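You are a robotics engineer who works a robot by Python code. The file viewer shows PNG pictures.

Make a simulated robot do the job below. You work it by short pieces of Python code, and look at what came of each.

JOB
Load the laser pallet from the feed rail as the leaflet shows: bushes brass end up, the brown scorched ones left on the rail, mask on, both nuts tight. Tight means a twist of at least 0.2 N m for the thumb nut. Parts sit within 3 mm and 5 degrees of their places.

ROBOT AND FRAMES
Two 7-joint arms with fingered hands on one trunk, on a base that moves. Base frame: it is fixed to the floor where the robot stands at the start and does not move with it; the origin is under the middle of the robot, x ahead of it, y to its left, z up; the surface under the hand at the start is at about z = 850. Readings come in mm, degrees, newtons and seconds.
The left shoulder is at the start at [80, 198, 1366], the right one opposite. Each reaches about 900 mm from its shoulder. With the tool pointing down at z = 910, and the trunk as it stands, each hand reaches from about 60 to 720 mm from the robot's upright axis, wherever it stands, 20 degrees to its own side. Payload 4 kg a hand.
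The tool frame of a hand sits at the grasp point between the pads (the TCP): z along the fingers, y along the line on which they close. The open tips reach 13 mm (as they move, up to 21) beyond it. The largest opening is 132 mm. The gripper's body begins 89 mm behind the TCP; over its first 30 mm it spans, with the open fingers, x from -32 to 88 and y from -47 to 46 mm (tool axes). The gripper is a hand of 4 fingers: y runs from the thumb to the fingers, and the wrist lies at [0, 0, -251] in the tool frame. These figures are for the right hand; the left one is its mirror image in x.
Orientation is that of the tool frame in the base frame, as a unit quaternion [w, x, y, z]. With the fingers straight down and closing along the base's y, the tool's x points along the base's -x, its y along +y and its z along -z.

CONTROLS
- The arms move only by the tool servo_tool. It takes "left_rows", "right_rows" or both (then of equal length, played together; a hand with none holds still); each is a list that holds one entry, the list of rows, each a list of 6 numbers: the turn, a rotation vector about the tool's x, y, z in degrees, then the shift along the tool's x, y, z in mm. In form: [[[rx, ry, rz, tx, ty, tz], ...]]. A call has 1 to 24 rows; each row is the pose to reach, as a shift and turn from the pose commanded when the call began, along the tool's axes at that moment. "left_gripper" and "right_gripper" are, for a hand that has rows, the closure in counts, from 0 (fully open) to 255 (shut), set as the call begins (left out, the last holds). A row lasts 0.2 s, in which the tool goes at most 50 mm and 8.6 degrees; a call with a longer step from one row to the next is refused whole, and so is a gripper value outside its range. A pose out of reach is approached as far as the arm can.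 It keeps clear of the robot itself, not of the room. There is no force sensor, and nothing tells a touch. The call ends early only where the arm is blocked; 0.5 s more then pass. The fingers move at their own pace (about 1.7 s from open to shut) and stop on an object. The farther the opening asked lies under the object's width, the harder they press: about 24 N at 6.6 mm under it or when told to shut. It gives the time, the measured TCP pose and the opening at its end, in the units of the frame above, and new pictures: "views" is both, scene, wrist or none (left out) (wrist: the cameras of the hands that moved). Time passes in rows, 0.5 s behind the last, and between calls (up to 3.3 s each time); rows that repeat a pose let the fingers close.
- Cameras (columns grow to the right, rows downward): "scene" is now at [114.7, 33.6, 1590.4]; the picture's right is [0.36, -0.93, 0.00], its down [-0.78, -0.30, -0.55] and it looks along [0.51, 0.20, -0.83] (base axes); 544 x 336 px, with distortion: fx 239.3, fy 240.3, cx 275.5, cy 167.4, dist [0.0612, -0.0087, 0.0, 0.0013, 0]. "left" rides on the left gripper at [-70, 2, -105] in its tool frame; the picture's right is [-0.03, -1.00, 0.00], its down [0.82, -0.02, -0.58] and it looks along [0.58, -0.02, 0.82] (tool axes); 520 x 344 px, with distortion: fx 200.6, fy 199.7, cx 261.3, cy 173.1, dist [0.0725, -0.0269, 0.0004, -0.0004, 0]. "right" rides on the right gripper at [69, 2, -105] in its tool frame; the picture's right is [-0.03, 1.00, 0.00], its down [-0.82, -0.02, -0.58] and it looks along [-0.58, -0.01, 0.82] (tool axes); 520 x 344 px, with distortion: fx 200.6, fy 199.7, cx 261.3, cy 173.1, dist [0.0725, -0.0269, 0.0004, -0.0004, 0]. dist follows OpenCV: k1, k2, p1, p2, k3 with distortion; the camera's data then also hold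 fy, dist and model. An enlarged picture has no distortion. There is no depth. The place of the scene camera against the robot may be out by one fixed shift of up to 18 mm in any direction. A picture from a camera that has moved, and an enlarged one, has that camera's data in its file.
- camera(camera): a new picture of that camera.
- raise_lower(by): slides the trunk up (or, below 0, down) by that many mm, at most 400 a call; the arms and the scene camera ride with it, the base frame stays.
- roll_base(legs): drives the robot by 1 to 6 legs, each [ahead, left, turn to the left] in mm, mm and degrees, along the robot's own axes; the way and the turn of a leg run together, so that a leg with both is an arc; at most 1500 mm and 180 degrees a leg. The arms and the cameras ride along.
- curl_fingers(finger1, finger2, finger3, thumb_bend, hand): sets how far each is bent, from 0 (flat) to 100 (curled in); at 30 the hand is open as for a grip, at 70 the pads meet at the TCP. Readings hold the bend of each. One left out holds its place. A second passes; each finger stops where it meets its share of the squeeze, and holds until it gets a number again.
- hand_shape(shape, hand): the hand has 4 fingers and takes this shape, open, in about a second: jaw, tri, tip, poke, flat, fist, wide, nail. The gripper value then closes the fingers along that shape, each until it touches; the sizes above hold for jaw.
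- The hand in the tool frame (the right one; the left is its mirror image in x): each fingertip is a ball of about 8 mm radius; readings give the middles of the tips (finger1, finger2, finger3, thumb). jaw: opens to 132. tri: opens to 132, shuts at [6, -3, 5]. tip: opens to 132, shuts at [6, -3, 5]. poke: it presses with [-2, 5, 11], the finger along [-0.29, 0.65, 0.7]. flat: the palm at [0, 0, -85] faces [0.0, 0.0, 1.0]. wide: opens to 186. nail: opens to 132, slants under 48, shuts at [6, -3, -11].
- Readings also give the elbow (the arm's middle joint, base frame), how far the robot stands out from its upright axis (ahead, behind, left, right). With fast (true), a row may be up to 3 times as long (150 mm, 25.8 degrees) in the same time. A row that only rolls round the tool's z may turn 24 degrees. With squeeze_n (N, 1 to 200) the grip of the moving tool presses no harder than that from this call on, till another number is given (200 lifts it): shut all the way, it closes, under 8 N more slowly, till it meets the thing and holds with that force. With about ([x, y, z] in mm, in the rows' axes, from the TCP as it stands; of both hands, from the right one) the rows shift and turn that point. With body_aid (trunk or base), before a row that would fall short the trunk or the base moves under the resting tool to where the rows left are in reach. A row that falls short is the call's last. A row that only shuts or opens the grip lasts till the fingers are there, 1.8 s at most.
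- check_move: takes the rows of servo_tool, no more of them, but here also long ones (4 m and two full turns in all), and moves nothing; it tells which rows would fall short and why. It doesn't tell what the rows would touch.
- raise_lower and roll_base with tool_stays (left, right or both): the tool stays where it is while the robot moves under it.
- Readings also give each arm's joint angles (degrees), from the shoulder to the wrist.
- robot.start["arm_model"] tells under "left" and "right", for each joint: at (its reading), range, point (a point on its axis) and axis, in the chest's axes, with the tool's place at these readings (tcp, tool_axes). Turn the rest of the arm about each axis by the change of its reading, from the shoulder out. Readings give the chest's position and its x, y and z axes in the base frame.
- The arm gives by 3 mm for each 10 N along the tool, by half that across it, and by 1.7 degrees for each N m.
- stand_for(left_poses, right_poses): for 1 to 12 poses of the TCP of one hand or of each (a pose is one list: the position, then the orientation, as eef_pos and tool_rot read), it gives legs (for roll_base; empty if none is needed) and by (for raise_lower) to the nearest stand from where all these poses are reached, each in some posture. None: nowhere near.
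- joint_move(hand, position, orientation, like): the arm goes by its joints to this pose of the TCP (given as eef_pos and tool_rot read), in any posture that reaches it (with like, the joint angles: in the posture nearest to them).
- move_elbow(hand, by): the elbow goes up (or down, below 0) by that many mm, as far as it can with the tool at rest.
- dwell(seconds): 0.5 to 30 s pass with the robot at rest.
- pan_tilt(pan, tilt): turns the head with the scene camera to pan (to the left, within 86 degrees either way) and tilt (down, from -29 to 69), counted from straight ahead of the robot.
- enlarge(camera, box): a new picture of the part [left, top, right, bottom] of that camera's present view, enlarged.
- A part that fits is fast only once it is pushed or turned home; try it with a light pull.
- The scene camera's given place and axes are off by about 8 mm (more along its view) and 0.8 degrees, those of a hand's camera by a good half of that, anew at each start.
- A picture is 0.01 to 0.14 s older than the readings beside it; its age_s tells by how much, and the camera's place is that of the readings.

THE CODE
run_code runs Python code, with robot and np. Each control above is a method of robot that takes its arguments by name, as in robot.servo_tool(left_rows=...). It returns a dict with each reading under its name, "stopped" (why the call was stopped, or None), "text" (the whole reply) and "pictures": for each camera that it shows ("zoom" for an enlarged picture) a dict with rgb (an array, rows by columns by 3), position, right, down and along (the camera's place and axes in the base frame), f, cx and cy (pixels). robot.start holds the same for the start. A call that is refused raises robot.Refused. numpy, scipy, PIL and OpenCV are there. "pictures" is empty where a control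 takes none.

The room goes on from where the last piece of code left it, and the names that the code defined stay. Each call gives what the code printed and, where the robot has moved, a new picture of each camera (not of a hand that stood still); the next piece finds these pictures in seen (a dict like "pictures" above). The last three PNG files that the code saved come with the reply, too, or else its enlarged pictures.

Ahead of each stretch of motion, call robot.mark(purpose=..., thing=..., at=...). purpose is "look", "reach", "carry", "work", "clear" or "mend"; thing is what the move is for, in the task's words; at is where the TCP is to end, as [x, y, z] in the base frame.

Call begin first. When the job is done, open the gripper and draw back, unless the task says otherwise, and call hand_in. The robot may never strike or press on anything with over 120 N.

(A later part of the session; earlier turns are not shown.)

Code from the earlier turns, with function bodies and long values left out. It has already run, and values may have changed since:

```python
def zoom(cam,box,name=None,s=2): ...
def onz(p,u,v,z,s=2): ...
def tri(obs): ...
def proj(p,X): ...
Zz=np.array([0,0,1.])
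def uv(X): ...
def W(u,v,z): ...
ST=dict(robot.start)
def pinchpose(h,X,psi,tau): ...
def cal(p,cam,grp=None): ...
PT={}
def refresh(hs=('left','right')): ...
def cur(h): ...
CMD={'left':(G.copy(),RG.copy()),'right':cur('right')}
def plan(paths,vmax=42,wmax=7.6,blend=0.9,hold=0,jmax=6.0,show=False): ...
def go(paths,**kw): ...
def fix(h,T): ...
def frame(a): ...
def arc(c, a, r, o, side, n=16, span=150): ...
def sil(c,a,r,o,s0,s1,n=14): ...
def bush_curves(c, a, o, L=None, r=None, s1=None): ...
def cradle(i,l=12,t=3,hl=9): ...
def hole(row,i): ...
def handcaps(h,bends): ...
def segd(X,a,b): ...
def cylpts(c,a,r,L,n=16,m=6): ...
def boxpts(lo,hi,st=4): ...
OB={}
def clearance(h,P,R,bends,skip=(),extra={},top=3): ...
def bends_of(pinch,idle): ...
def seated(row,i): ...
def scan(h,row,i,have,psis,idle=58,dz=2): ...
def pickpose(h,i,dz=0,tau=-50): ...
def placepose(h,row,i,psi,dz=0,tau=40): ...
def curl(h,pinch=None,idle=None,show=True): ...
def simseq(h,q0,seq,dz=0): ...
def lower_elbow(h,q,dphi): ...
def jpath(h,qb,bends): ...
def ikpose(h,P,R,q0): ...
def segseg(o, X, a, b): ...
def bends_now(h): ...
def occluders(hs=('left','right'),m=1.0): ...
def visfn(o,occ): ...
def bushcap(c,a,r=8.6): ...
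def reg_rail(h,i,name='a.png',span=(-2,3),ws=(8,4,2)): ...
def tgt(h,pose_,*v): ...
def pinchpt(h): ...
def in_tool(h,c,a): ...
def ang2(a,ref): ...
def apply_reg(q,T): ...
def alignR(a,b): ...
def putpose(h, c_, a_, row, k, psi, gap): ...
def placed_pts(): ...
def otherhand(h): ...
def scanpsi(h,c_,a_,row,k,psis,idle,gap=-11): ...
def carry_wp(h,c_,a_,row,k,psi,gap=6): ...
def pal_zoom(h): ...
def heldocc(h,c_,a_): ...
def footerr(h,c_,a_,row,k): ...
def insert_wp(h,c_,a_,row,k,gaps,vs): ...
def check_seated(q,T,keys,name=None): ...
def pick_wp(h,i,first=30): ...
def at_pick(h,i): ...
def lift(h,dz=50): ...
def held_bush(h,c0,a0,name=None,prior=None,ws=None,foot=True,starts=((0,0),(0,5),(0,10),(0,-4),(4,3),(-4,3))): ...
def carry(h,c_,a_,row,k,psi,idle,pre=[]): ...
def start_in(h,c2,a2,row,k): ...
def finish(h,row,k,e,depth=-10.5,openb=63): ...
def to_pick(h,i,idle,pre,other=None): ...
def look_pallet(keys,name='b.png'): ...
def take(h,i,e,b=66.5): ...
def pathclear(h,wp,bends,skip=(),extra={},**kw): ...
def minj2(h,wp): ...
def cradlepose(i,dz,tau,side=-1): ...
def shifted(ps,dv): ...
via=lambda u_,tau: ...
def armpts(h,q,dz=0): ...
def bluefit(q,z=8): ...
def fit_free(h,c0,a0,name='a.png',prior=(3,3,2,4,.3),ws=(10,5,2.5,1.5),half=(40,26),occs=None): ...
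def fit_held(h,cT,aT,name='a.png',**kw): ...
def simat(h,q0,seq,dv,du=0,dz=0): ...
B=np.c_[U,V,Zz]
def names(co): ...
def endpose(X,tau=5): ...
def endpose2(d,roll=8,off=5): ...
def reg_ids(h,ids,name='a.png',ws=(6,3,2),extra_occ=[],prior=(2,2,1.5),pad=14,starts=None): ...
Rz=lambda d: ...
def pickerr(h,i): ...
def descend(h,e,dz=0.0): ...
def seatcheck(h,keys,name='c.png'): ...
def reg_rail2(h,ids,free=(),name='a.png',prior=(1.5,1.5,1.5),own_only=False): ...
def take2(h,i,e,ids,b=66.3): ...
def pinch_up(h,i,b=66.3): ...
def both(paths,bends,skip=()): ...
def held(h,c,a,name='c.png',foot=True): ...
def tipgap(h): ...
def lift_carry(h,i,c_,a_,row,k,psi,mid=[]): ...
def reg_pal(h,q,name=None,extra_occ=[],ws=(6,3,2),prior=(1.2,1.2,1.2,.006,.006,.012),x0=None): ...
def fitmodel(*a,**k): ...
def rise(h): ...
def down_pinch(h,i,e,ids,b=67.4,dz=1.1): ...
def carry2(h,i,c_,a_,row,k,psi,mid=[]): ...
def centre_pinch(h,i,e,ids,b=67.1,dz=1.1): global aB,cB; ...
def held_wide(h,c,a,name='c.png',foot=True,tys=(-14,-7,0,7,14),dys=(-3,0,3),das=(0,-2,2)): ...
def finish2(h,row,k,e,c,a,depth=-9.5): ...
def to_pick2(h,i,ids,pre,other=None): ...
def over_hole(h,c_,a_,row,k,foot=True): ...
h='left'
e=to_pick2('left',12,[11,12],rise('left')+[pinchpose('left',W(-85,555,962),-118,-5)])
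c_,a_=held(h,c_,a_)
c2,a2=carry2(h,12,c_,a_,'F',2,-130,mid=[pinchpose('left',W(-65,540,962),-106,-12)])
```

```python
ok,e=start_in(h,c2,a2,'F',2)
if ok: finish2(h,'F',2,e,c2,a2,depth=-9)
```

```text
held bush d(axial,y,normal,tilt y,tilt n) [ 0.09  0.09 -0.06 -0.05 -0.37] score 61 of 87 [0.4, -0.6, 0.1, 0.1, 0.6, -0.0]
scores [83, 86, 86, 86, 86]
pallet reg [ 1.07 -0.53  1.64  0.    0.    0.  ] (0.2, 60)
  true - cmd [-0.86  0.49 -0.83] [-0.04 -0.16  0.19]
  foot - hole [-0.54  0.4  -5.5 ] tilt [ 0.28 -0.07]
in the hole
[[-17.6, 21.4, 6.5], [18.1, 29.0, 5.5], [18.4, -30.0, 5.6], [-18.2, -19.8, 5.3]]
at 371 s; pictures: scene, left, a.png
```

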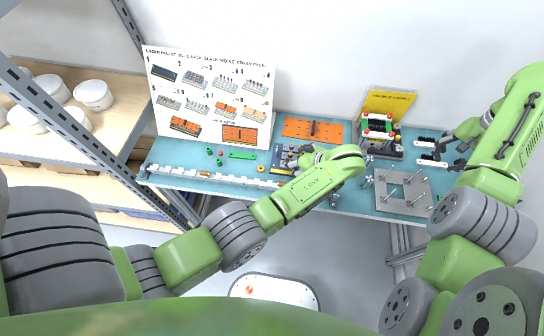

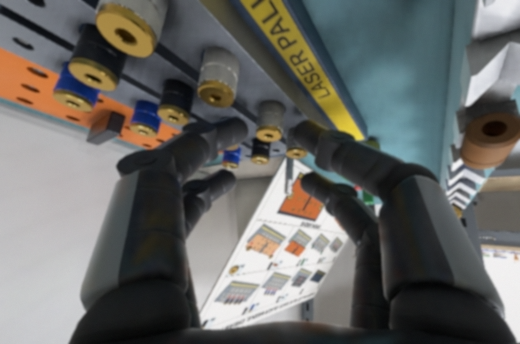

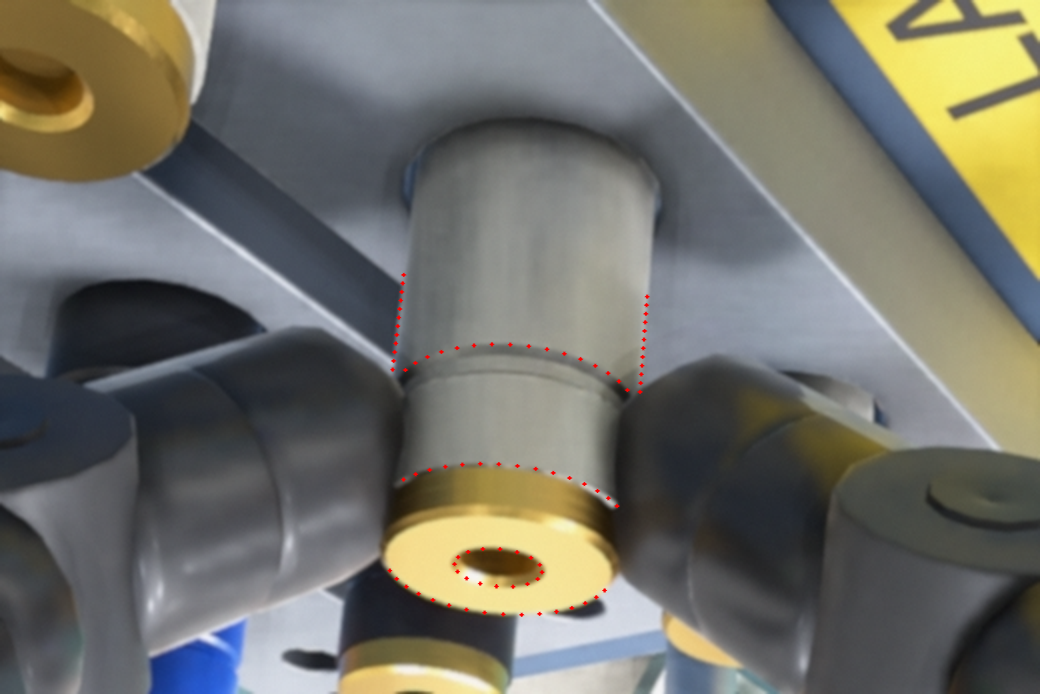

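```python
seatcheck('left',[('F',2)],name=None)
za=zoom('scene',[196,138,244,174],'a.png');zb=zoom('scene',[140,90,276,152],'b.png')
print({k:uv(v).round(1).tolist() for k,v in PT.items()})
```

```text
scores [95, 106, 99, 104, 104]
pallet reg [ 2.02 -0.29  0.61  0.   -0.    0.  ] (0.18, 73)
  top of ('F', 2) off by [-0.   0.5  0.4] (0.26, 45)
{'g1': [-307.9, 591.0, 856.0], 'g2': [-227.7, 594.9, 855.5], 'm11': [-77.2, 790.5, 851.6], 'm14': [30.9, 787.8, 851.6], 'm21': [-78.1, 755.5, 851.6], 'm24': [30.1, 752.8, 851.6], 'm31': [-78.8, 720.5, 851.6], 'm32': [-44.8, 719.6, 851.6], 'm33': [-4.8, 718.7, 851.7], 'm34': [29.2, 718.0, 851.6], 'mL': [-126.9, 756.5, 851.6], 'mR': [79.0, 751.7, 851.6], 'nut1': [-190.4, 547.9, 862.4], 'pBL': [-116.4, 641.2, 873.8], 'pBR': [35.5, 641.9, 873.8], 'pFL': [-115.9, 571.3, 873.9], 'pFR': [35.5, 572.0, 873.9], 'pML': [-116.2, 606.3, 873.8], 'pMR': [35.6, 607.0, 873.8], 's1BL': [-587.4, 572.8, 861.7], 's1BR': [-418.1, 590.8, 862.3], 's1FL': [-583.8, 545.4, 862.2], 's1FR': [-415.4, 563.6, 864.5], 's1h1': [-554.5, 562.5, 862.7], 's1h2': [-520.8, 566.0, 862.7], 's1h3': [-481.1, 570.3, 862.7], 's1h4': [-447.3, 574.0, 862.7], 's1p1': [-576.5, 560.2, 862.7], 's1p2': [-425.6, 576.2, 862.7], 's2BL': [-498.5, 514.9, 862.6], 's2BR': [-328.7, 515.5, 863.1], 's2h1': [-467.6, 501.5, 862.7], 's2h2': [-433.6, 501.7, 862.7], 's3BL': [-153.6, 519.2, 862.5], 's3BR': [15.2, 520.8, 862.1], 's3h1': [-122.5, 505.9, 862.7], 's3h2': [-89.0, 505.9, 862.7], 's3h3': [-49.5, 506.3, 862.7], 's3h4': [-15.3, 506.6, 862.7], 's3p1': [-145.0, 505.8, 862.7], 's3p2': [6.7, 506.8, 862.7], 'scBL': [-148.4, 649.9, 863.0], 'scBR': [67.1, 651.3, 863.0], 'scFL': [-147.9, 568.0, 863.0], 'scFR': [67.6, 569.3, 863.1], 'spA': [-386.5, 584.9, 880.9], 'spB': [-338.1, 545.6, 880.8], 'stL':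 [-143.2, 606.2, 912.1], 'stR': [62.3, 607.4, 912.1], 'Hp1': [-117.6, 572.6, 894.5], 'Hh2': [-59.1, 573.5, 896.9], 'Hh3': [-19.7, 574.2, 897.3], 'Hh4': [13.5, 574.6, 896.6], 'Hp2': [35.5, 574.9, 896.8]}
at 371 s; pictures: a.png, b.png
```

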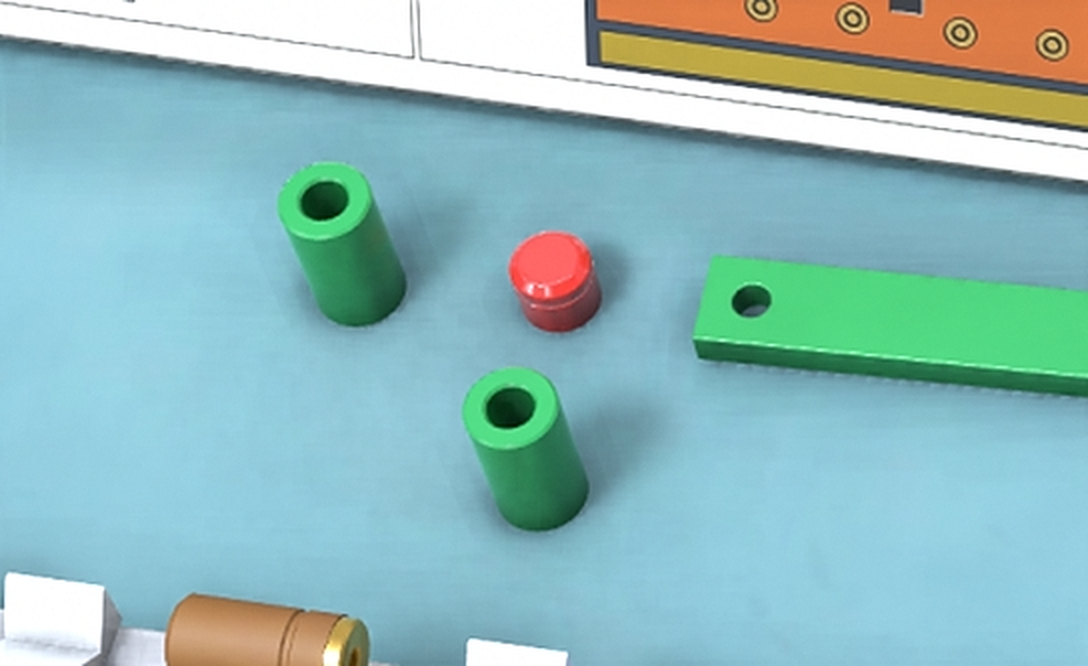

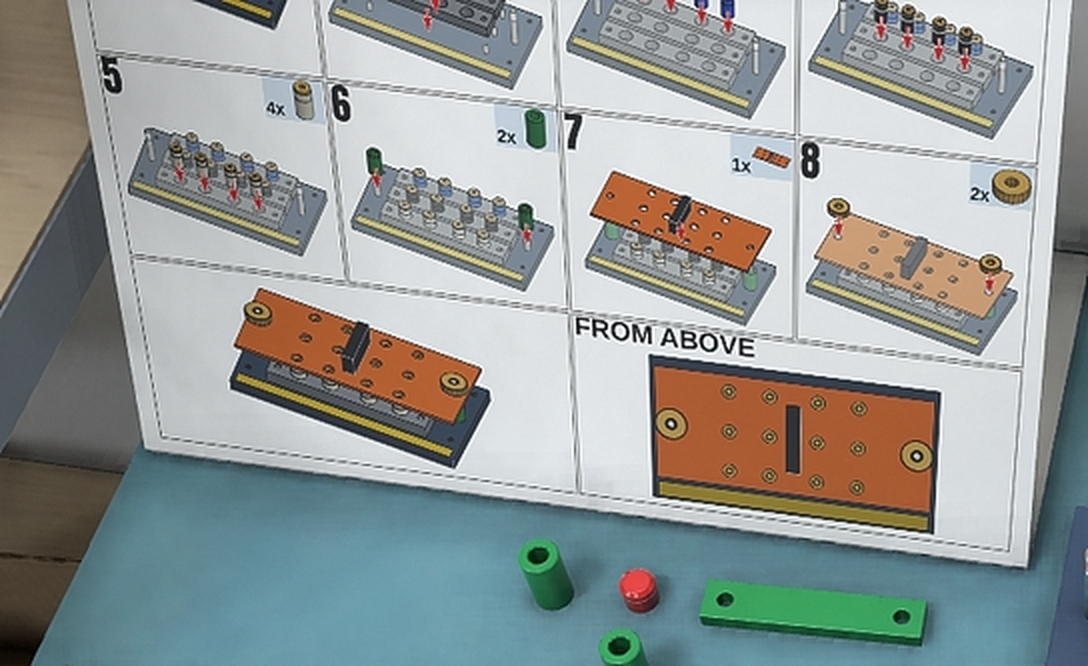

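```python
q=cal(za,'scene');o=q['position']
def sp_curves(c,a,o,R=8.7,r=4.5,L=32,foot=True,ch=0.3):
    top=c+a*L/2;bot=c-a*L/2
    C=sil(c,a,R,o,-L/2+2,L/2-2)+[arc(top,a,R-ch,o,0,n=36),arc(top,a,r,o,0,n=20)]
    if foot: C.append(arc(bot,a,R-ch,o,1,span=130))
    return C
def m(x):
    return sp_curves(PT['spA']-[0,0,16]+W(x[0],x[1],0),Zz,o,x[4],x[5],x[6])+sp_curves(PT['spB']-[0,0,16]+W(x[2],x[3],0),Zz,o,x[4],x[5],x[6])
d=uv(onz(q,324,200,881)-PT['spA']);print(d,uv(onz(q,511,407,881)-PT['spB']))
x=fitmodel([q],m,[d[0],d[1],d[0],d[1],8.7,4.5,32],[3,3,3,3,1,1,2],ws=(6,3,2),name=['a.png']);print(x.round(2).tolist(),fitmodel.q)
print('red cap',uv(onz(q,552,262,863))-d,uv(onz(q,561,302,849.3))-d)
```

```text
[ 0.1 -0.5  0.1] [-0.2 -0.3  0.2]
[-0.05, -0.46, -0.6, -0.19, 9.15, 4.6, 31.39] (0.18, 298)
red cap [-346.2  589.1  862.9] [-346.8  588.5  849.2]
at 371 s; pictures: a.png
```

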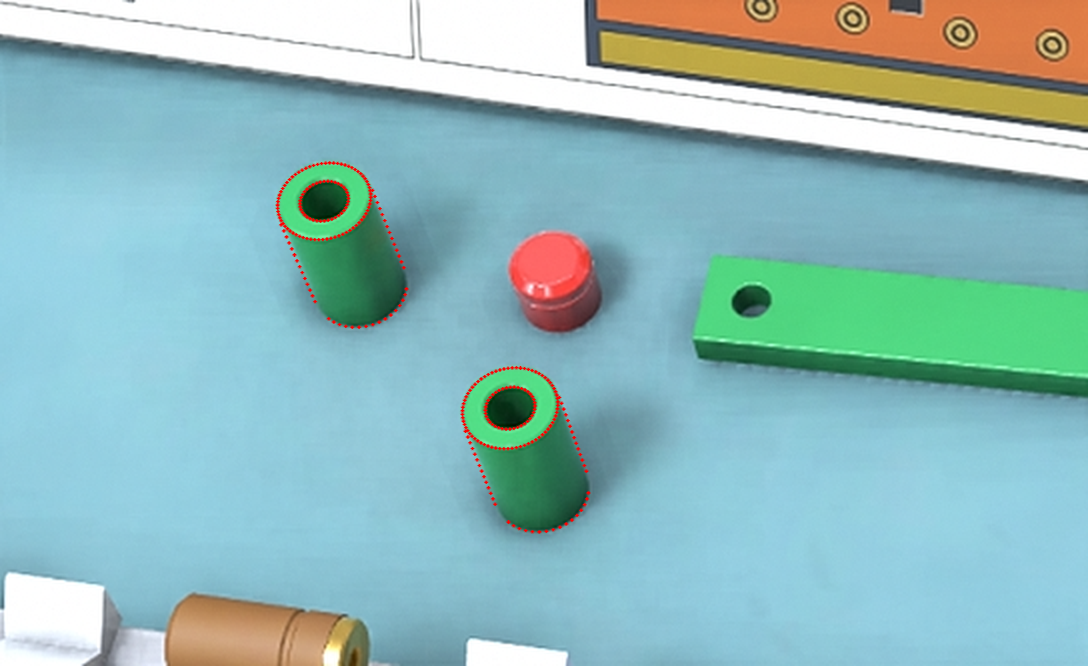

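```python
OB['redcap']=cylpts(W(-346.3,588.8,856.5),Zz,8.5,14.5)
OB['greenbar']=boxpts((-319,579,850),(-217,606,856))
SPL=32;SPR=9.0;SPG=7.5
SPC={'spA':W(-386.5,584.7,865.3),'spB':W(-338.3,545.5,865.3)}
STUD={'L':W(-143.2,606.2,863),'R':W(62.3,607.4,863)}
def sp_pose(c,psi,tau,dz=0): return pinchpose('left',c+[0,0,SPL/2-SPG+dz],psi,tau)
ex=placed_pts();bo=bends_of(62,58)
for nm in('spB','spA'):
    for tau in(15,30):
        print(nm,tau,[(psi,)+clearance('left',*sp_pose(SPC[nm],psi,tau),bo,skip=(nm,)+(('spB',) if nm=='spA' else ()),extra=ex,top=1)[0][:2] for psi in(-60,-75,-90,-105,-120,-135,-150)])
for s,dzs in(('L',(2,)),('R',(2,8,14))):
  for dz in dzs:
    for tau in(15,30):
        print(s,dz,tau,[(psi,)+clearance('left',*sp_pose(STUD[s]+[0,0,16],psi,tau,dz),bo,extra=ex,skip=('st'+s,),top=1)[0][:2] for psi in((-60,-75,-90,-105,-120,-135) if s=='L' else(-120,-135,-145,-155,-165,-180))])
```

```text
spB 15 [(-60, -4.3, 'b5'), (-75, -1.3, 'b5'), (-90, 0.8, 'spA'), (-105, 5.3, 'spA'), (-120, 8.9, 'b5'), (-135, 11.3, 'redcap'), (-150, 7.4, 'spA')]
spB 30 [(-60, 4.0, 'b5'), (-75, 2.6, 'b5'), (-90, 6.4, 'b5'), (-105, 4.7, 'rail'), (-120, 3.1, 'b5'), (-135, 3.5, 'b5'), (-150, 7.2, 'b5')]
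spA 15 [(-60, np.float64(16.4), 'table'), (-75, np.float64(16.4), 'table'), (-90, np.float64(16.4), 'table'), (-105, np.float64(16.4), 'table'), (-120, 14.6, 'leaflet'), (-135, 12.7, 'leaflet'), (-150, 9.3, 'redcap')]
spA 30 [(-60, np.float64(16.4), 'table'), (-75, np.float64(16.4), 'table'), (-90, np.float64(16.4), 'table'), (-105, np.float64(16.4), 'table'), (-120, np.float64(16.4), 'table'), (-135, 12.9, 'redcap'), (-150, 9.0, 'redcap')]
L 2 15 [(-60, 6.2, 'strips'), (-75, 9.3, 'strips'), (-90, 13.3, 'strips'), (-105, 9.3, 'strips'), (-120, 6.2, 'strips'), (-135, 5.0, 'strips')]
L 2 30 [(-60, 6.2, 'strips'), (-75, 9.3, 'strips'), (-90, 13.3, 'strips'), (-105, 9.3, 'strips'), (-120, 6.2, 'strips'), (-135, 5.0, 'strips')]
R 2 15 [(-120, -3.8, 'M4'), (-135, -8.7, 'sample'), (-145, -8.2, 'sample'), (-155, -4.7, 'sample'), (-165, -1.8, 'P1'), (-180, -6.7, 'P1')]
R 2 30 [(-120, -7.5, 'sample'), (-135, -6.5, 'P1'), (-145, -5.6, 'P1'), (-155, -2.1, 'P1'), (-165, -0.3, 'P1'), (-180, -4.8, 'P1')]
R 8 15 [(-120, 2.0, 'M4'), (-135, -7.2, 'sample'), (-145, -8.7, 'sample'), (-155, -6.7, 'sample'), (-165, -2.5, 'sample'), (-180, -5.1, 'P1')]
R 8 30 [(-120, -7.1, 'sample'), (-135, -6.5, 'P1'), (-145, -4.5, 'P1'), (-155, -1.7, 'P1'), (-165, 2.8, 'sample'), (-180, -2.1, 'P1')]
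R 14 15 [(-120, 2.8, 'sample'), (-135, -8.6, 'sample'), (-145, -8.0, 'sample'), (-155, -4.8, 'sample'), (-165, -1.4, 'sample'), (-180, -2.1, 'P1')]
R 14 30 [(-120, -7.8, 'sample'), (-135, -5.3, 'P1'), (-145, -4.9, 'sample'), (-155, -1.5, 'P1'), (-165, 3.5, 'sample'), (-180, 1.8, 'P1')]
at 371 s; pictures: none, as the robot has not moved
```

```python
zs1=zoom('scene',[335,105,415,195],'a.png')
zr1=zoom('right',[330,0,520,200],'b.png')
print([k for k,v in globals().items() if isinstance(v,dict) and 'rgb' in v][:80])
```

```text
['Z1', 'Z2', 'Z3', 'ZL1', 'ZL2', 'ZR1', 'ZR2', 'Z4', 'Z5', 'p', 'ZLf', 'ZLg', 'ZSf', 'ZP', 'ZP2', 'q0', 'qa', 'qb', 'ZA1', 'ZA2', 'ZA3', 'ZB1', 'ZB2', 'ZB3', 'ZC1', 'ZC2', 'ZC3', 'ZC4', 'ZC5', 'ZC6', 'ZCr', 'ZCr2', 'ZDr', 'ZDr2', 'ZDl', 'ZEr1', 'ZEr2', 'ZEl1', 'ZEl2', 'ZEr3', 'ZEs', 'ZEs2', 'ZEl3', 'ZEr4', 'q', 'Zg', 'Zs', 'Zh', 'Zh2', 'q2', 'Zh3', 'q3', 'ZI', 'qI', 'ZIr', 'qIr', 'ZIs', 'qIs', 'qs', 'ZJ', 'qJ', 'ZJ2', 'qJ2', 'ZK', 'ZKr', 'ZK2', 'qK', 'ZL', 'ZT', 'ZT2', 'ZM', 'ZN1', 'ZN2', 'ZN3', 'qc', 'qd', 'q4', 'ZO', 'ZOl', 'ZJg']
at 371 s; pictures: a.png, b.png
```

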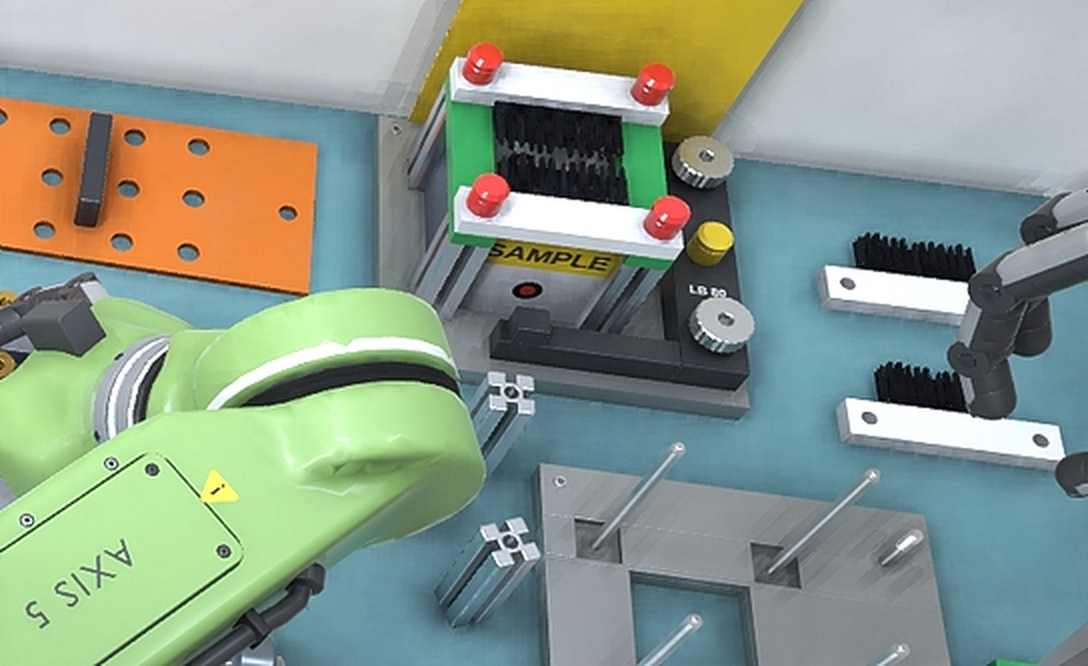

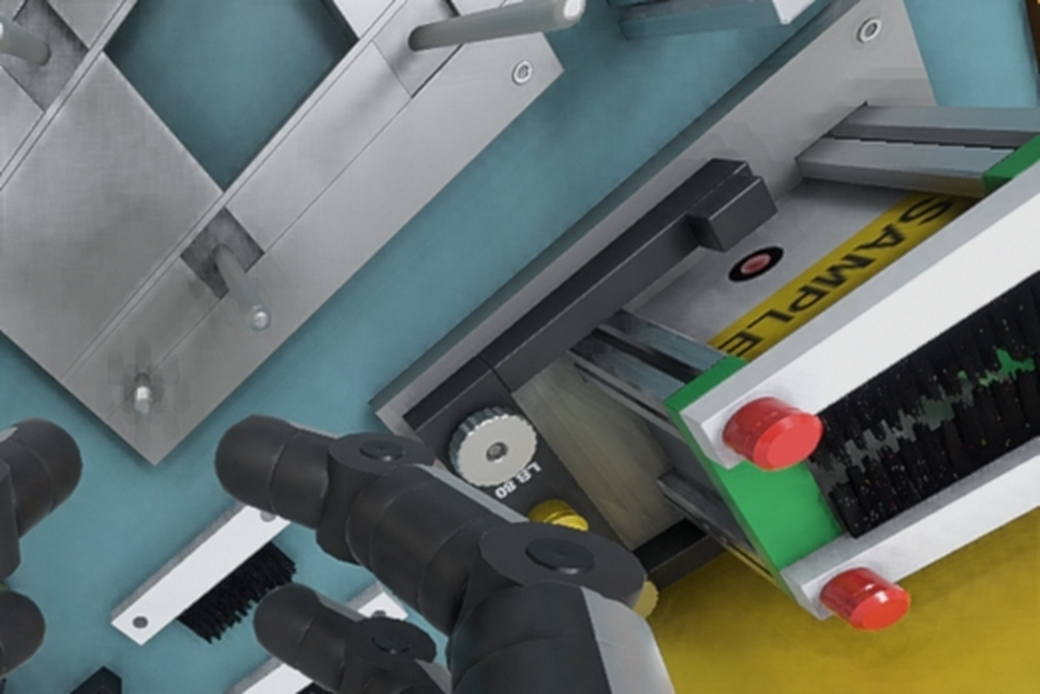

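```python
qs=cal(zs1,'scene');qr=cal(zr1,'right')
for nm,a,b in[('capFR',(668,213),(788,440)),('capBR',(656,80),(882,607)),('knobF',(722,319),(497,452)),('jigpinBL',(678,449),(572,10)),('jigpinBR',(874,476),(259,319))]:
    X,res=tri([(qs,*a,2),(qr,*b,2)]);print(nm,uv(X),res)
zc_=uv(tri([(qs,668,213,2),(qr,788,440,2)])[0])[2]
for nm,a,z in[('capFL',(490,190),zc_),('capBL',(484,59),zc_),('greenFL',(449,243),zc_-27),('greenBL',(447,93),zc_-27),('baseBL',(379,117),857),('baseFR',(749,408),857),('P3',(511,393),913),('P4',(511,541),913)]:
    print(nm,uv(onz(qs,*a,z)))
print('baseFL screw',uv(onz(qr,868,30,857)))
```

```text
capFR [227.4 701.1 949.4] [0.4, 0.4]
capBR [227.  779.3 950.9] [0.6, 0.6]
knobF [278.3 693.8 886.2] [0.3, 0.3]
jigpinBL [223.9 577.7 946.2] [0.1, 0.1]
jigpinBR [303.8 577.7 946.2] [0.3, 0.3]
capFL [148.1 700.5 949.4]
capBL [147.2 779.6 949.4]
greenFL [138.1 688.9 922.4]
greenBL [138.3 780.7 922.4]
baseBL [123.6 819.1 857. ]
baseFR [301.5 665.6 857. ]
P3 [167.5 617.  913. ]
P4 [165.3 541.3 913. ]
baseFL screw [131.  672.6 857. ]
at 371 s; pictures: none, as the robot has not moved
```

```python
OB['sample']=np.vstack([boxpts((136,686,850),(240,794,952),8),boxpts((122,663,850),(303,820,858),10),boxpts((165,668,850),(303,800,888),10)])
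for dz in(2,8,14):
    for tau in(15,25,35):
        print('R',dz,tau,[(psi,)+clearance('left',*sp_pose(STUD['R']+[0,0,16],psi,tau,dz),bo,extra=ex,skip=('stR',),top=1)[0][:2] for psi in(-90,-100,-110,-120,-135,-165,-175)])
for tau,pB,pR in[(15,-125,-110),(20,-125,-105),(25,-100,-100)]:
    simseq('left',ST['left_joint angles'],[('spB',rise('left')+[sp_pose(SPC['spB'],pB,tau,60),sp_pose(SPC['spB'],pB,tau)]),('R',[sp_pose(SPC['spB'],pB,tau,90),sp_pose(STUD['R']+[0,0,16],pR,tau,70),sp_pose(STUD['R']+[0,0,16],pR,tau,5)])])
```

```text
R 2 15 [(-90, 0.5, 'B4'), (-100, 2.4, 'F4'), (-110, -0.2, 'M4'), (-120, -3.8, 'M4'), (-135, -4.9, 'P1'), (-165, -1.8, 'P1'), (-175, -6.0, 'P1')]
R 2 25 [(-90, 5.7, 'B4'), (-100, 6.5, 'F4'), (-110, 1.7, 'P1'), (-120, -3.5, 'P1'), (-135, -7.8, 'P1'), (-165, -1.0, 'P1'), (-175, -5.2, 'P1')]
R 2 35 [(-90, 10.0, 'P1'), (-100, 2.9, 'P1'), (-110, -4.0, 'P1'), (-120, -5.9, 'P1'), (-135, -7.8, 'P1'), (-165, 1.0, 'P1'), (-175, -2.4, 'P1')]
R 8 15 [(-90, 4.5, 'B4'), (-100, 5.9, 'F4'), (-110, 4.0, 'M4'), (-120, 2.0, 'M4'), (-135, -3.3, 'P1'), (-165, 0.1, 'P1'), (-175, -1.7, 'P1')]
R 8 25 [(-90, 10.4, 'B4'), (-100, 10.6, 'P1'), (-110, 4.3, 'P1'), (-120, -0.7, 'P1'), (-135, -5.7, 'P1'), (-165, 2.5, 'P1'), (-175, -1.1, 'P1')]
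R 8 35 [(-90, 12.6, 'P1'), (-100, 5.6, 'P1'), (-110, -0.6, 'P1'), (-120, -3.8, 'P1'), (-135, -6.1, 'P1'), (-165, 5.1, 'P1'), (-175, 1.3, 'P1')]
R 14 15 [(-90, 9.6, 'B4'), (-100, 10.7, 'F4'), (-110, 9.2, 'P1'), (-120, 3.7, 'P1'), (-135, -1.8, 'P1'), (-165, 1.3, 'P1'), (-175, 1.3, 'P1')]
R 14 25 [(-90, 15.8, 'B4'), (-100, 12.2, 'P1'), (-110, 6.1, 'P1'), (-120, 1.0, 'P1'), (-135, -4.2, 'P1'), (-165, 3.0, 'P1'), (-175, 2.9, 'P1')]
R 14 35 [(-90, 15.0, 'P1'), (-100, 8.6, 'P1'), (-110, 2.9, 'P1'), (-120, -1.5, 'P1'), (-135, -6.1, 'P1'), (-165, 5.0, 'P1'), (-175, 5.5, 'P1')]
   left spB [   3  -24   71   48   20 -103   -6] minj2 -29.0 maxj3 80.0 minj6 -113.0 err 0.2
   left R [-40  58   6  12  16 -98  53] minj2 -27.0 maxj3 84.0 minj6 -122.0 err 0.1
   left spB [  1 -27  71  50  14 -99  -5] minj2 -31.0 maxj3 79.0 minj6 -113.0 err 0.2
   left R [-42  80 -26  19  11 -96  60] minj2 -30.0 maxj3 83.0 minj6 -123.0 err 15.6
   left spB [  -4  -20   69   42   10 -108   28] minj2 -24.0 maxj3 78.0 minj6 -118.0 err 0.2
   left R [-43  82 -20   3   6 -93  65] minj2 -24.0 maxj3 82.0 minj6 -130.0 err 24.7
at 371 s; pictures: none, as the robot has not moved
```

```python
qn=np.array([-40,30,30,20,20,-95,80.])
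for tau in(0,8,15):
    for psi in(-30,-45,-60,-75,-90,-100):
        P,R=sp_pose(STUD['R']+[0,0,16],psi,tau,4);q_,e_=ikpose('left',P,R,qn)
        print(tau,psi,[c[:2] for c in clearance('left',P,R,bo,extra=ex,skip=('stR',),top=2)],q_.round().astype(int),round(e_,1))
for nm in('spB','spA'):
    for tau in(0,8):
        print(nm,tau,[(psi,)+clearance('left',*sp_pose(SPC[nm],psi,tau),bo,skip=(nm,),extra=ex,top=1)[0][:2] for psi in(-90,-105,-120,-135,-150,-165,-180)])
for tau in(0,8): print('L',tau,[(psi,)+clearance('left',*sp_pose(STUD['L']+[0,0,16],psi,tau,2),bo,extra=ex,skip=('stL',),top=1)[0][:2] for psi in(-75,-90,-105,-120)])
```

```text
0 -30 [(-1.4, 'M4'), (4.6, 'F4')] [-36  35  36  11  31 -99 126] 0.0
0 -45 [(-7.4, 'M4'), (6.8, 'strips')] [ -35   35   35   13   31 -100  111] 0.0
0 -60 [(-6.3, 'M4'), (6.7, 'B4')] [ -35   36   33   15   31 -101   96] 0.0
0 -75 [(-2.3, 'B4'), (4.6, 'M4')] [ -34   37   31   16   31 -101   80] 0.0
0 -90 [(-2.6, 'B4'), (-1.8, 'F4')] [ -34   39   29   16   31 -101   65] 0.0
0 -100 [(-2.1, 'F4'), (2.9, 'B4')] [ -34   40   27   17   31 -100   55] 0.0
8 -30 [(0.6, 'M4'), (4.7, 'F4')] [-35  63   2   9  31 -98 125] 0.2
8 -45 [(-5.5, 'M4'), (6.8, 'strips')] [-36  62   3  10  29 -99 111] 0.1
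8 -60 [(-5.9, 'M4'), (8.1, 'strips')] [ -36   60    6   10   28 -100   97] 0.0
8 -75 [(0.7, 'B4'), (4.6, 'M4')] [ -37   56   10   10   26 -100   83] 0.2
8 -90 [(-1.1, 'B4'), (-0.2, 'F4')] [ -37   53   14   11   24 -100   69] 0.1
8 -100 [(0.9, 'F4'), (3.1, 'B4')] [ -37   50   16   13   24 -100   59] 0.1
15 -30 [(2.4, 'M4'), (6.7, 'F4')] [-35  83 -22   5  28 -95 121] 26.3
15 -45 [(-1.8, 'M4'), (6.8, 'strips')] [-36  81 -20   7  26 -97 110] 27.1
15 -60 [(-1.8, 'M4'), (8.1, 'strips')] [-37  80 -19   8  23 -97  97] 24.5
15 -75 [(3.3, 'B4'), (6.4, 'M4')] [-38  79 -18   9  19 -96  84] 19.7
15 -90 [(1.6, 'B4'), (2.3, 'F4')] [ -39   68  -12   20   21 -103   73] 15.3
15 -100 [(3.4, 'F4'), (5.3, 'B4')] [ -40   66  -10   22   19 -102   63] 3.2
spB 0 [(-90, -3.3, 'spA'), (-105, 3.9, 'spA'), (-120, 2.0, 'redcap'), (-135, 2.0, 'redcap'), (-150, 3.5, 'redcap'), (-165, -2.2, 'spA'), (-180, -2.8, 'spA')]
spB 8 [(-90, -1.2, 'spA'), (-105, 4.4, 'spA'), (-120, 7.0, 'redcap'), (-135, 7.0, 'redcap'), (-150, 6.5, 'spA'), (-165, -0.4, 'spA'), (-180, 0.3, 'spA')]
spA 0 [(-90, np.float64(16.4), 'table'), (-105, 10.9, 'leaflet'), (-120, 7.3, 'leaflet'), (-135, 7.0, 'leaflet'), (-150, 7.1, 'leaflet'), (-165, 7.1, 'redcap'), (-180, 6.7, 'redcap')]
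spA 8 [(-90, np.float64(16.4), 'table'), (-105, 14.4, 'leaflet'), (-120, 11.9, 'leaflet'), (-135, 9.6, 'leaflet'), (-150, 9.3, 'redcap'), (-165, 7.1, 'redcap'), (-180, 6.7, 'redcap')]
L 0 [(-75, 9.3, 'strips'), (-90, 9.2, 'leaflet'), (-105, 3.3, 'leaflet'), (-120, 6.2, 'strips')]
L 8 [(-75, 9.3, 'strips'), (-90, 11.9, 'leaflet'), (-105, 8.2, 'leaflet'), (-120, 6.2, 'strips')]
at 371 s; pictures: none, as the robot has not moved
```

```python
SPG=6.5;h='left'
def multi(q,model,n,prior,starts,ws=(6,3,2),occ=None,name=None):
    best=None;al=[]
    for s in starts:
        try: x=fitmodel([q],model,np.r_[s,np.zeros(n-len(s))],prior,ws=ws,occ=occ)
        except Exception as ex_: continue
        sc=fitmodel.q[1]/(0.5+fitmodel.q[0]);al.append(round(sc))
        if best is None or sc>best[0]: best=(sc,x)
    x=fitmodel([q],model,best[1],prior,ws=(2.5,2),occ=occ,name=[name] if name else None)
    with np.printoptions(precision=2): print('fit',x,fitmodel.q,sorted(al)[::-1][:5])
    return x
def around(h,pts,pad=12):
    q0=cal(robot.camera(camera=h)['pictures'][h],h);px=proj(q0,np.array(pts));lo=px.min(0)-pad;hi=px.max(0)+pad;c=(lo+hi)/2
    hw=max((hi-lo)[0]/2,(hi-lo)[1]/2*1.5,44);hh=hw/1.5;c=np.clip(c,[hw,hh],[520-hw,344-hh]);return cal(zoom(h,[c[0]-hw,c[1]-hh,c[0]+hw,c[1]+hh]),h)
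GRID=lambda s:[np.array([a,b,0.]) for a in(0,-s,s) for b in(0,-s,s)]
def see_spacer(h,nm,name='a.png'):
    refresh([h]);c0=SPC[nm];q=around(h,[c0+[0,0,18],c0-[0,0,18]],18);o=q['position'];d0=uv(cur(h)[0]-CMD[h][0])
    x=multi(q,lambda x:sp_curves(c0+B@x,Zz,o,SPR,4.55,SPL),3,[1.5,1.5,.8],[d0+g for g in GRID(1.3)],occ=occluders([h]),name=name)
    fix(h,(np.eye(3),B@x));e=uv(pinchpt(h)-(c0+[0,0,SPL/2-SPG]));print('pinch - wanted',e);return e
wp=rise(h)+[sp_pose(SPC['spA'],-95,10,70),sp_pose(SPC['spA'],-95,10,40)+(13,),sp_pose(SPC['spA'],-95,10,20)+(8,)]
pl=plan({h:wp},show=True)[h];cl=[clearance(h,P,R,bends_now(h),(),placed_pts(),1)[0] for P,R in pl];print(cl[:3],min(cl[3:]),minj2(h,wp))
assert min(cl[3:])[0]>4
robot.mark(purpose='reach',thing='green spacer',at=sp_pose(SPC['spA'],-95,10)[0].tolist())
go({h:wp});curl(h,61.8)
e=see_spacer(h,'spA')
```

```text
left rows 20 ik err 0.2 qend [  11   -5   67   33   27 -112   20] min [ -44  -20   59   32   -5 -120   20] max [  11   -3   78   44   31 -107   41]
[(4.3, 'F2', 'distal'), (6.7, 'F2', 'distal'), (12.6, 'F2', 'distal')] (9.7, 'spA', 'distal') -19.579371863074233
t=375.8 stopped=None
 left uv=[-403.   585.9  902.1] gap=26.4 q=[11, -7, 68, 32, 27, -111, 20]
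   err left [ 0.29 -0.28 -0.73] [ 0.28 -0.38  0.14] rows 20
curl left None [61.0, 57.0, 57.0, 61.0] [[-17.6, 21.4, 6.5], [18.1, 29.0, 5.5], [18.4, -30.0, 5.6], [-17.9, -23.2, 5.3]]
fit [1.46 1.02 1.75] (0.36, 120) [138, 82, 76, 61, 35]
  true - cmd [-1.19 -1.37 -2.37] [ 0.29 -0.38  0.13]
pinch - wanted [-1.1 -1.3 17.7]
at 377 s; pictures: scene, left, a.png
```

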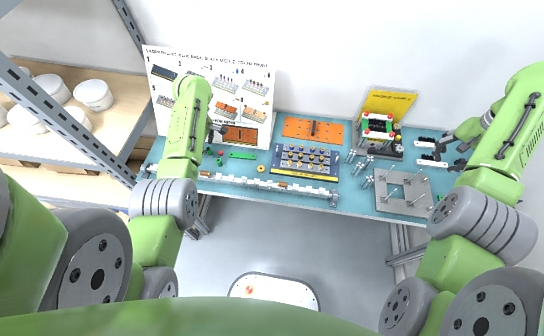

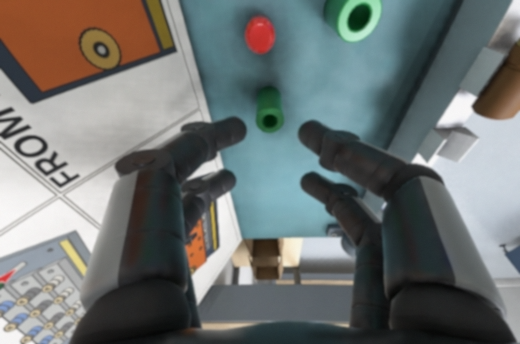

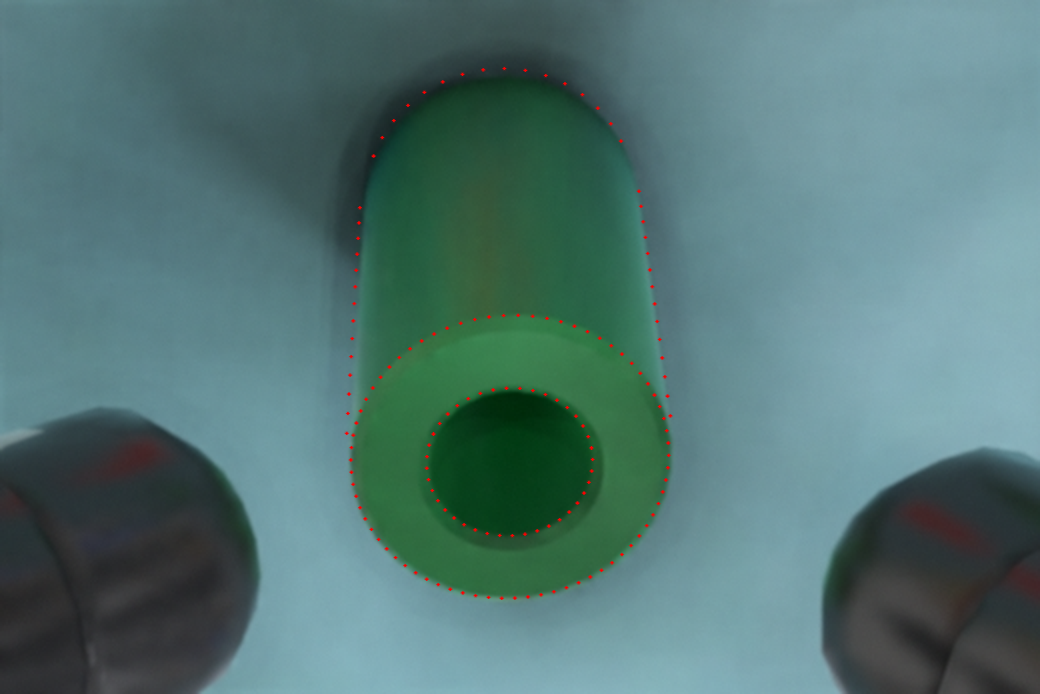

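```python
refresh([h]);c0=SPC['spA'];qA=around(h,[c0+[0,0,18],c0-[0,0,18]],18);qB=around(h,[SPC['spB']+[0,0,16]],30);o=qA['position'];d0=uv(cur(h)[0]-CMD[h][0])
def sp_curves(c,a,o,R=8.9,r=4.6,L=32,foot=True,ch=0.5):
    top=c+a*L/2;bot=c-a*L/2
    C=sil(c,a,R,o,-L/2+2,L/2-3)+[arc(top,a,R-ch,o,-1,n=24,span=130),arc(top,a,r+0.2,o,1,n=14,span=120)]
    if foot: C.append(arc(bot+a*ch,a,R-0.1,o,1,span=130))
    return C
m=lambda x:sp_curves(c0+B@x[:3],Zz,o,x[3],x[4],x[5])+sp_curves(SPC['spB']+B@x[:3],Zz,o,x[3],x[4],x[5],foot=False)[2:]
x=fitmodel([qA,qB],m,[d0[0],1.0,d0[2]+0.3,8.9,4.6,32],[3,3,1,1,1,1],ws=(10,5,3,2),occ=occluders([h]),name=['a.png','b.png']);print(x.round(2).tolist(),fitmodel.q,'true-cmd',d0-x[:3])
```

```text
[-0.26, 0.71, -0.63, 8.93, 4.95, 33.83] (0.13, 85) true-cmd [ 0.5 -1.1  0. ]
at 377 s; pictures: a.png, b.png
```

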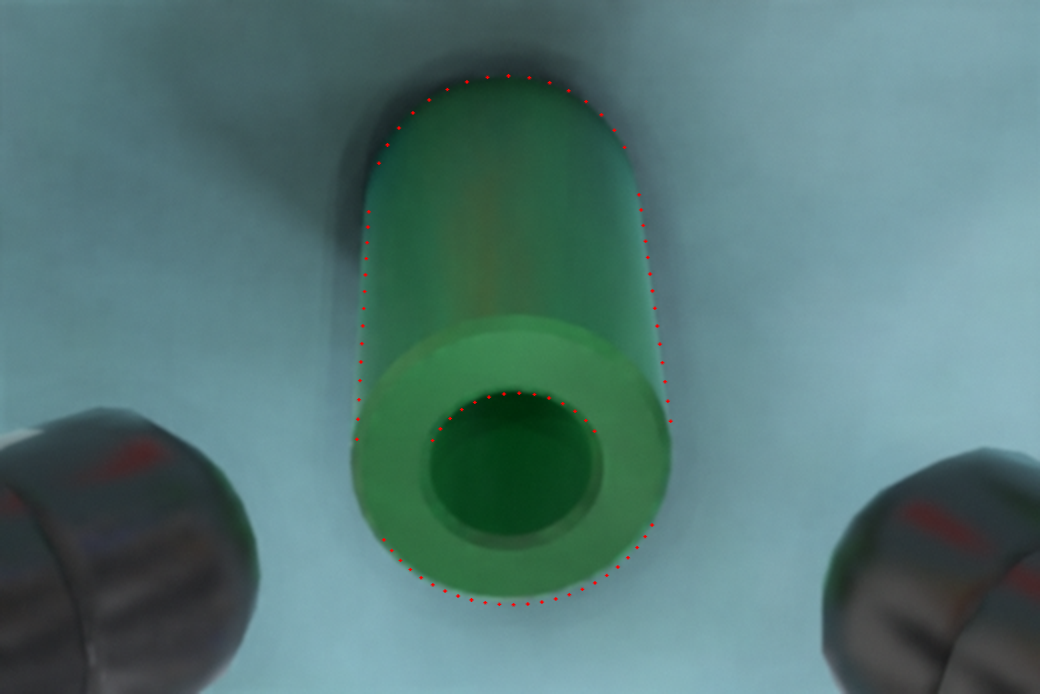

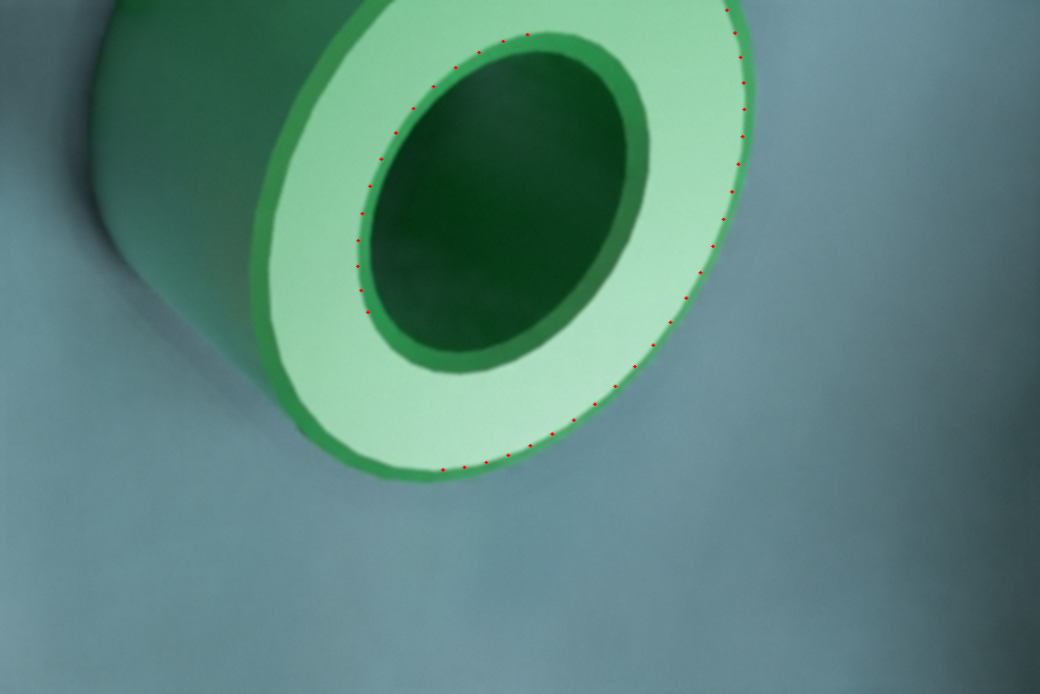

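```python
def sp_curves(c,a,o,R=9.0,r=4.5,L=32,foot=True,ch=0.6):
    top=c+a*(L/2-ch);bot=c-a*(L/2-ch)
    C=sil(c,a,R,o,-L/2+2,L/2-3)+[arc(top,a,R,o,0,n=24),arc(top,a,r,o,0,n=14)]
    if foot: C.append(arc(bot,a,R,o,1,span=130))
    return C
m=lambda x:sp_curves(c0+B@x[:3],Zz,o,x[3],x[4],x[5])+sp_curves(SPC['spB']+B@x[:3]+W(x[6],x[7],0),Zz,o,x[3],x[4],x[5],foot=False)[3:]
x=fitmodel([qA,qB],m,[-0.3,0.8,-0.4,9.0,4.5,32,0,0],[3,3,1.5,.3,.3,.3,.4,.4],ws=(12,6,3,2),occ=occluders([h]),name=['a.png','b.png']);print(x.round(2).tolist(),fitmodel.q,'true-cmd',d0-x[:3])
```

```text
[0.02, 0.92, -0.31, 8.97, 4.58, 32.64, -0.34, -0.35] (0.2, 126) true-cmd [ 0.2 -1.3 -0.3]
at 377 s; pictures: a.png, b.png
```

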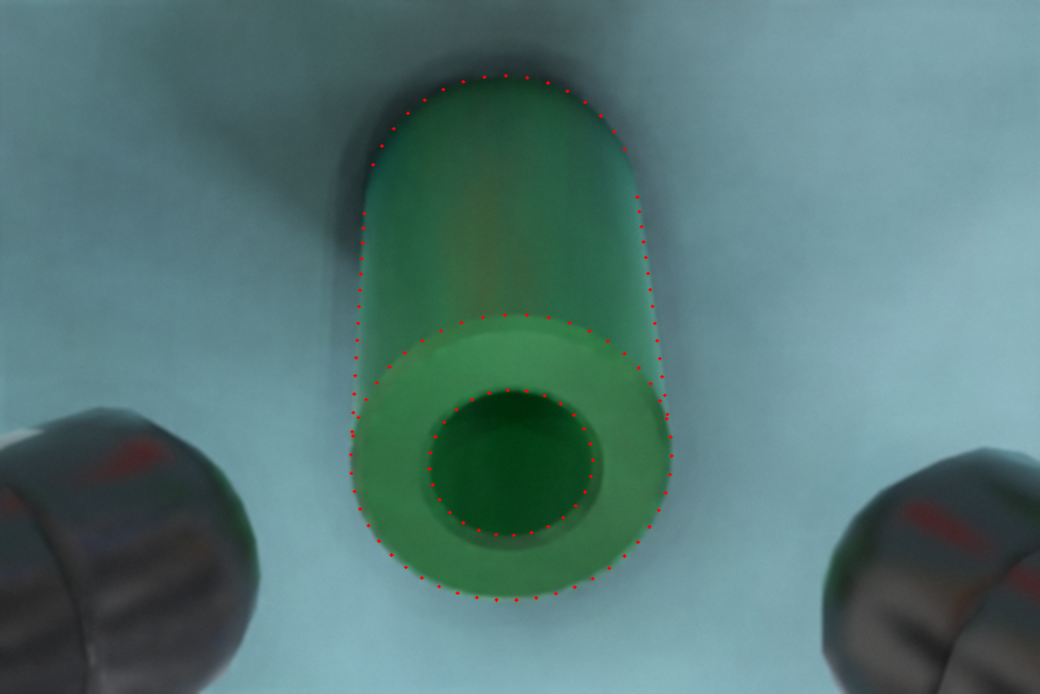

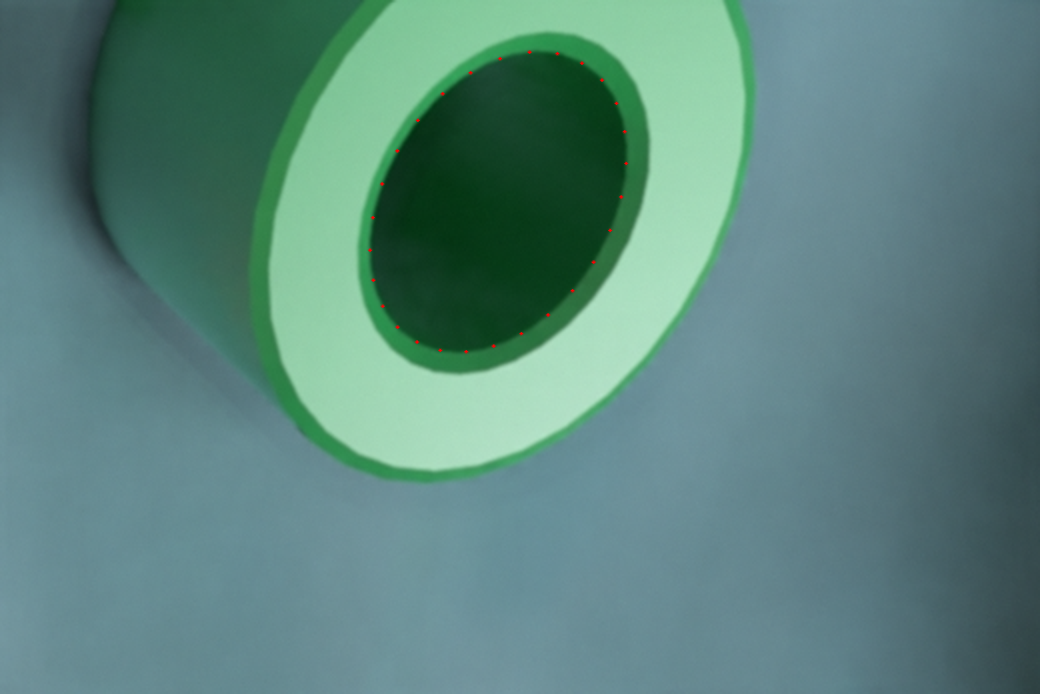

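```python
SPM=(8.97,4.58,32.6)
def see_spacer(h,nm,name='a.png',dz=-0.3):
    refresh([h]);c0=SPC[nm];q=around(h,[c0+[0,0,18],c0-[0,0,18]],18);o=q['position'];d0=uv(cur(h)[0]-CMD[h][0])-[0,0,dz]
    x=multi(q,lambda x:sp_curves(c0+B@x,Zz,o,*SPM),3,[2,2,.15],[d0+g for g in GRID(1.2)],occ=occluders([h]),name=name)
    fix(h,(np.eye(3),B@x));e=uv(pinchpt(h)-(c0+[0,0,SPL/2-SPG]));print('pinch - wanted',e);return e
def held_sp(h,c,a,name='c.png',foot=True,wide=False):
    refresh([h]);P,R=cur(h);c0=P+R@c;a0=R@a;q=around(h,[c0+a0*18,c0-a0*18],18);o=q['position'];ey_=R[:,1];en=np.cross(a0,ey_);sp=SPL/2-SPG
    def ca(x):
        a1=a0+np.radians(x[3])*ey_+np.radians(x[4])*en;a1/=np.linalg.norm(a1);return c0+a0*(sp+x[0])+x[1]*ey_+x[2]*en-a1*sp,a1
    st=[np.array([da,dy,0,ty,0.]) for da in(0,-1.2,1.2) for dy in(0,-1.2,1.2) for ty in(0,)]+[np.array([0,dy,0,ty,tn]) for dy,ty,tn in[(0,4,0),(0,-4,0),(0,0,4),(0,0,-4)]]
    if wide: st+=[np.array([da,dy,0,ty,tn]) for da in(0,-2) for dy in(-3,0,3) for ty in(-12,-7,7,12) for tn in(0,)]
    x=multi(q,lambda x:sp_curves(*ca(x),o,*SPM,foot=foot),5,[1.2,1.2,.35,6,6],st,occ=occluders([h],0),name=name)
    held_sp.q=fitmodel.q;c1,a1=ca(x);c1,a1=in_tool(h,c1,a1);print('in tool',c1,a1*57.3);return c1,a1
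def take_spacer(h,nm,e):
    d=W(*(np.array([0,-0.2,0])-e));c0,R0=CMD[h]
    go({h:[(c0+d+[0,0,9],R0,6),(c0+d,R0,4)]},blend=0.4,quiet=True);e=see_spacer(h,nm)
    if np.abs(e[:2]-[0,-0.2]).max()>0.9:
        go({h:[(CMD[h][0]+W(-e[0]*.85,(-0.2-e[1])*.85,0),R0,4)]},blend=0.3,quiet=True);e=see_spacer(h,nm)
    assert np.abs(e[:2]).max()<1.4
    c,a=in_tool(h,SPC[nm],Zz);curl(h,66.2);print('gap',ST[h+'_finger_gap']);return held_sp(h,c,a)
e=see_spacer(h,'spA',None)
cS,aS=take_spacer(h,'spA',e)
```

```text
fit [ 0.02  0.92 -0.3 ] (0.3, 98) [122, 122, 81, 29, 28]
  true - cmd [ 0.25 -1.27 -0.33] [ 0.29 -0.38  0.13]
pinch - wanted [ 0.3 -1.2 19.8]
fit [-1.81  0.46 -0.5 ] (0.31, 105) [130, 128, 125, 124, 35]
  true - cmd [ 0.54 -0.76 -0.5 ] [ 0.21 -0.34  0.14]
pinch - wanted [ 0.3  0.3 -0.2]
curl left None [66.0, 57.0, 57.0, 67.0] [[-18.1, 15.5, 4.6], [18.1, 29.0, 5.5], [18.4, -30.0, 5.6], [-18.8, -14.4, 5.9]]
gap 14.3
fit [-0.3   0.67 -0.36  0.24  0.01] (0.27, 96) [122, 118, 109, 99, 84]
in tool [-19.7   0.3  14.5] [  9.6   0.5 -56.5]
at 379 s; pictures: scene, left, a.png, c.png
```

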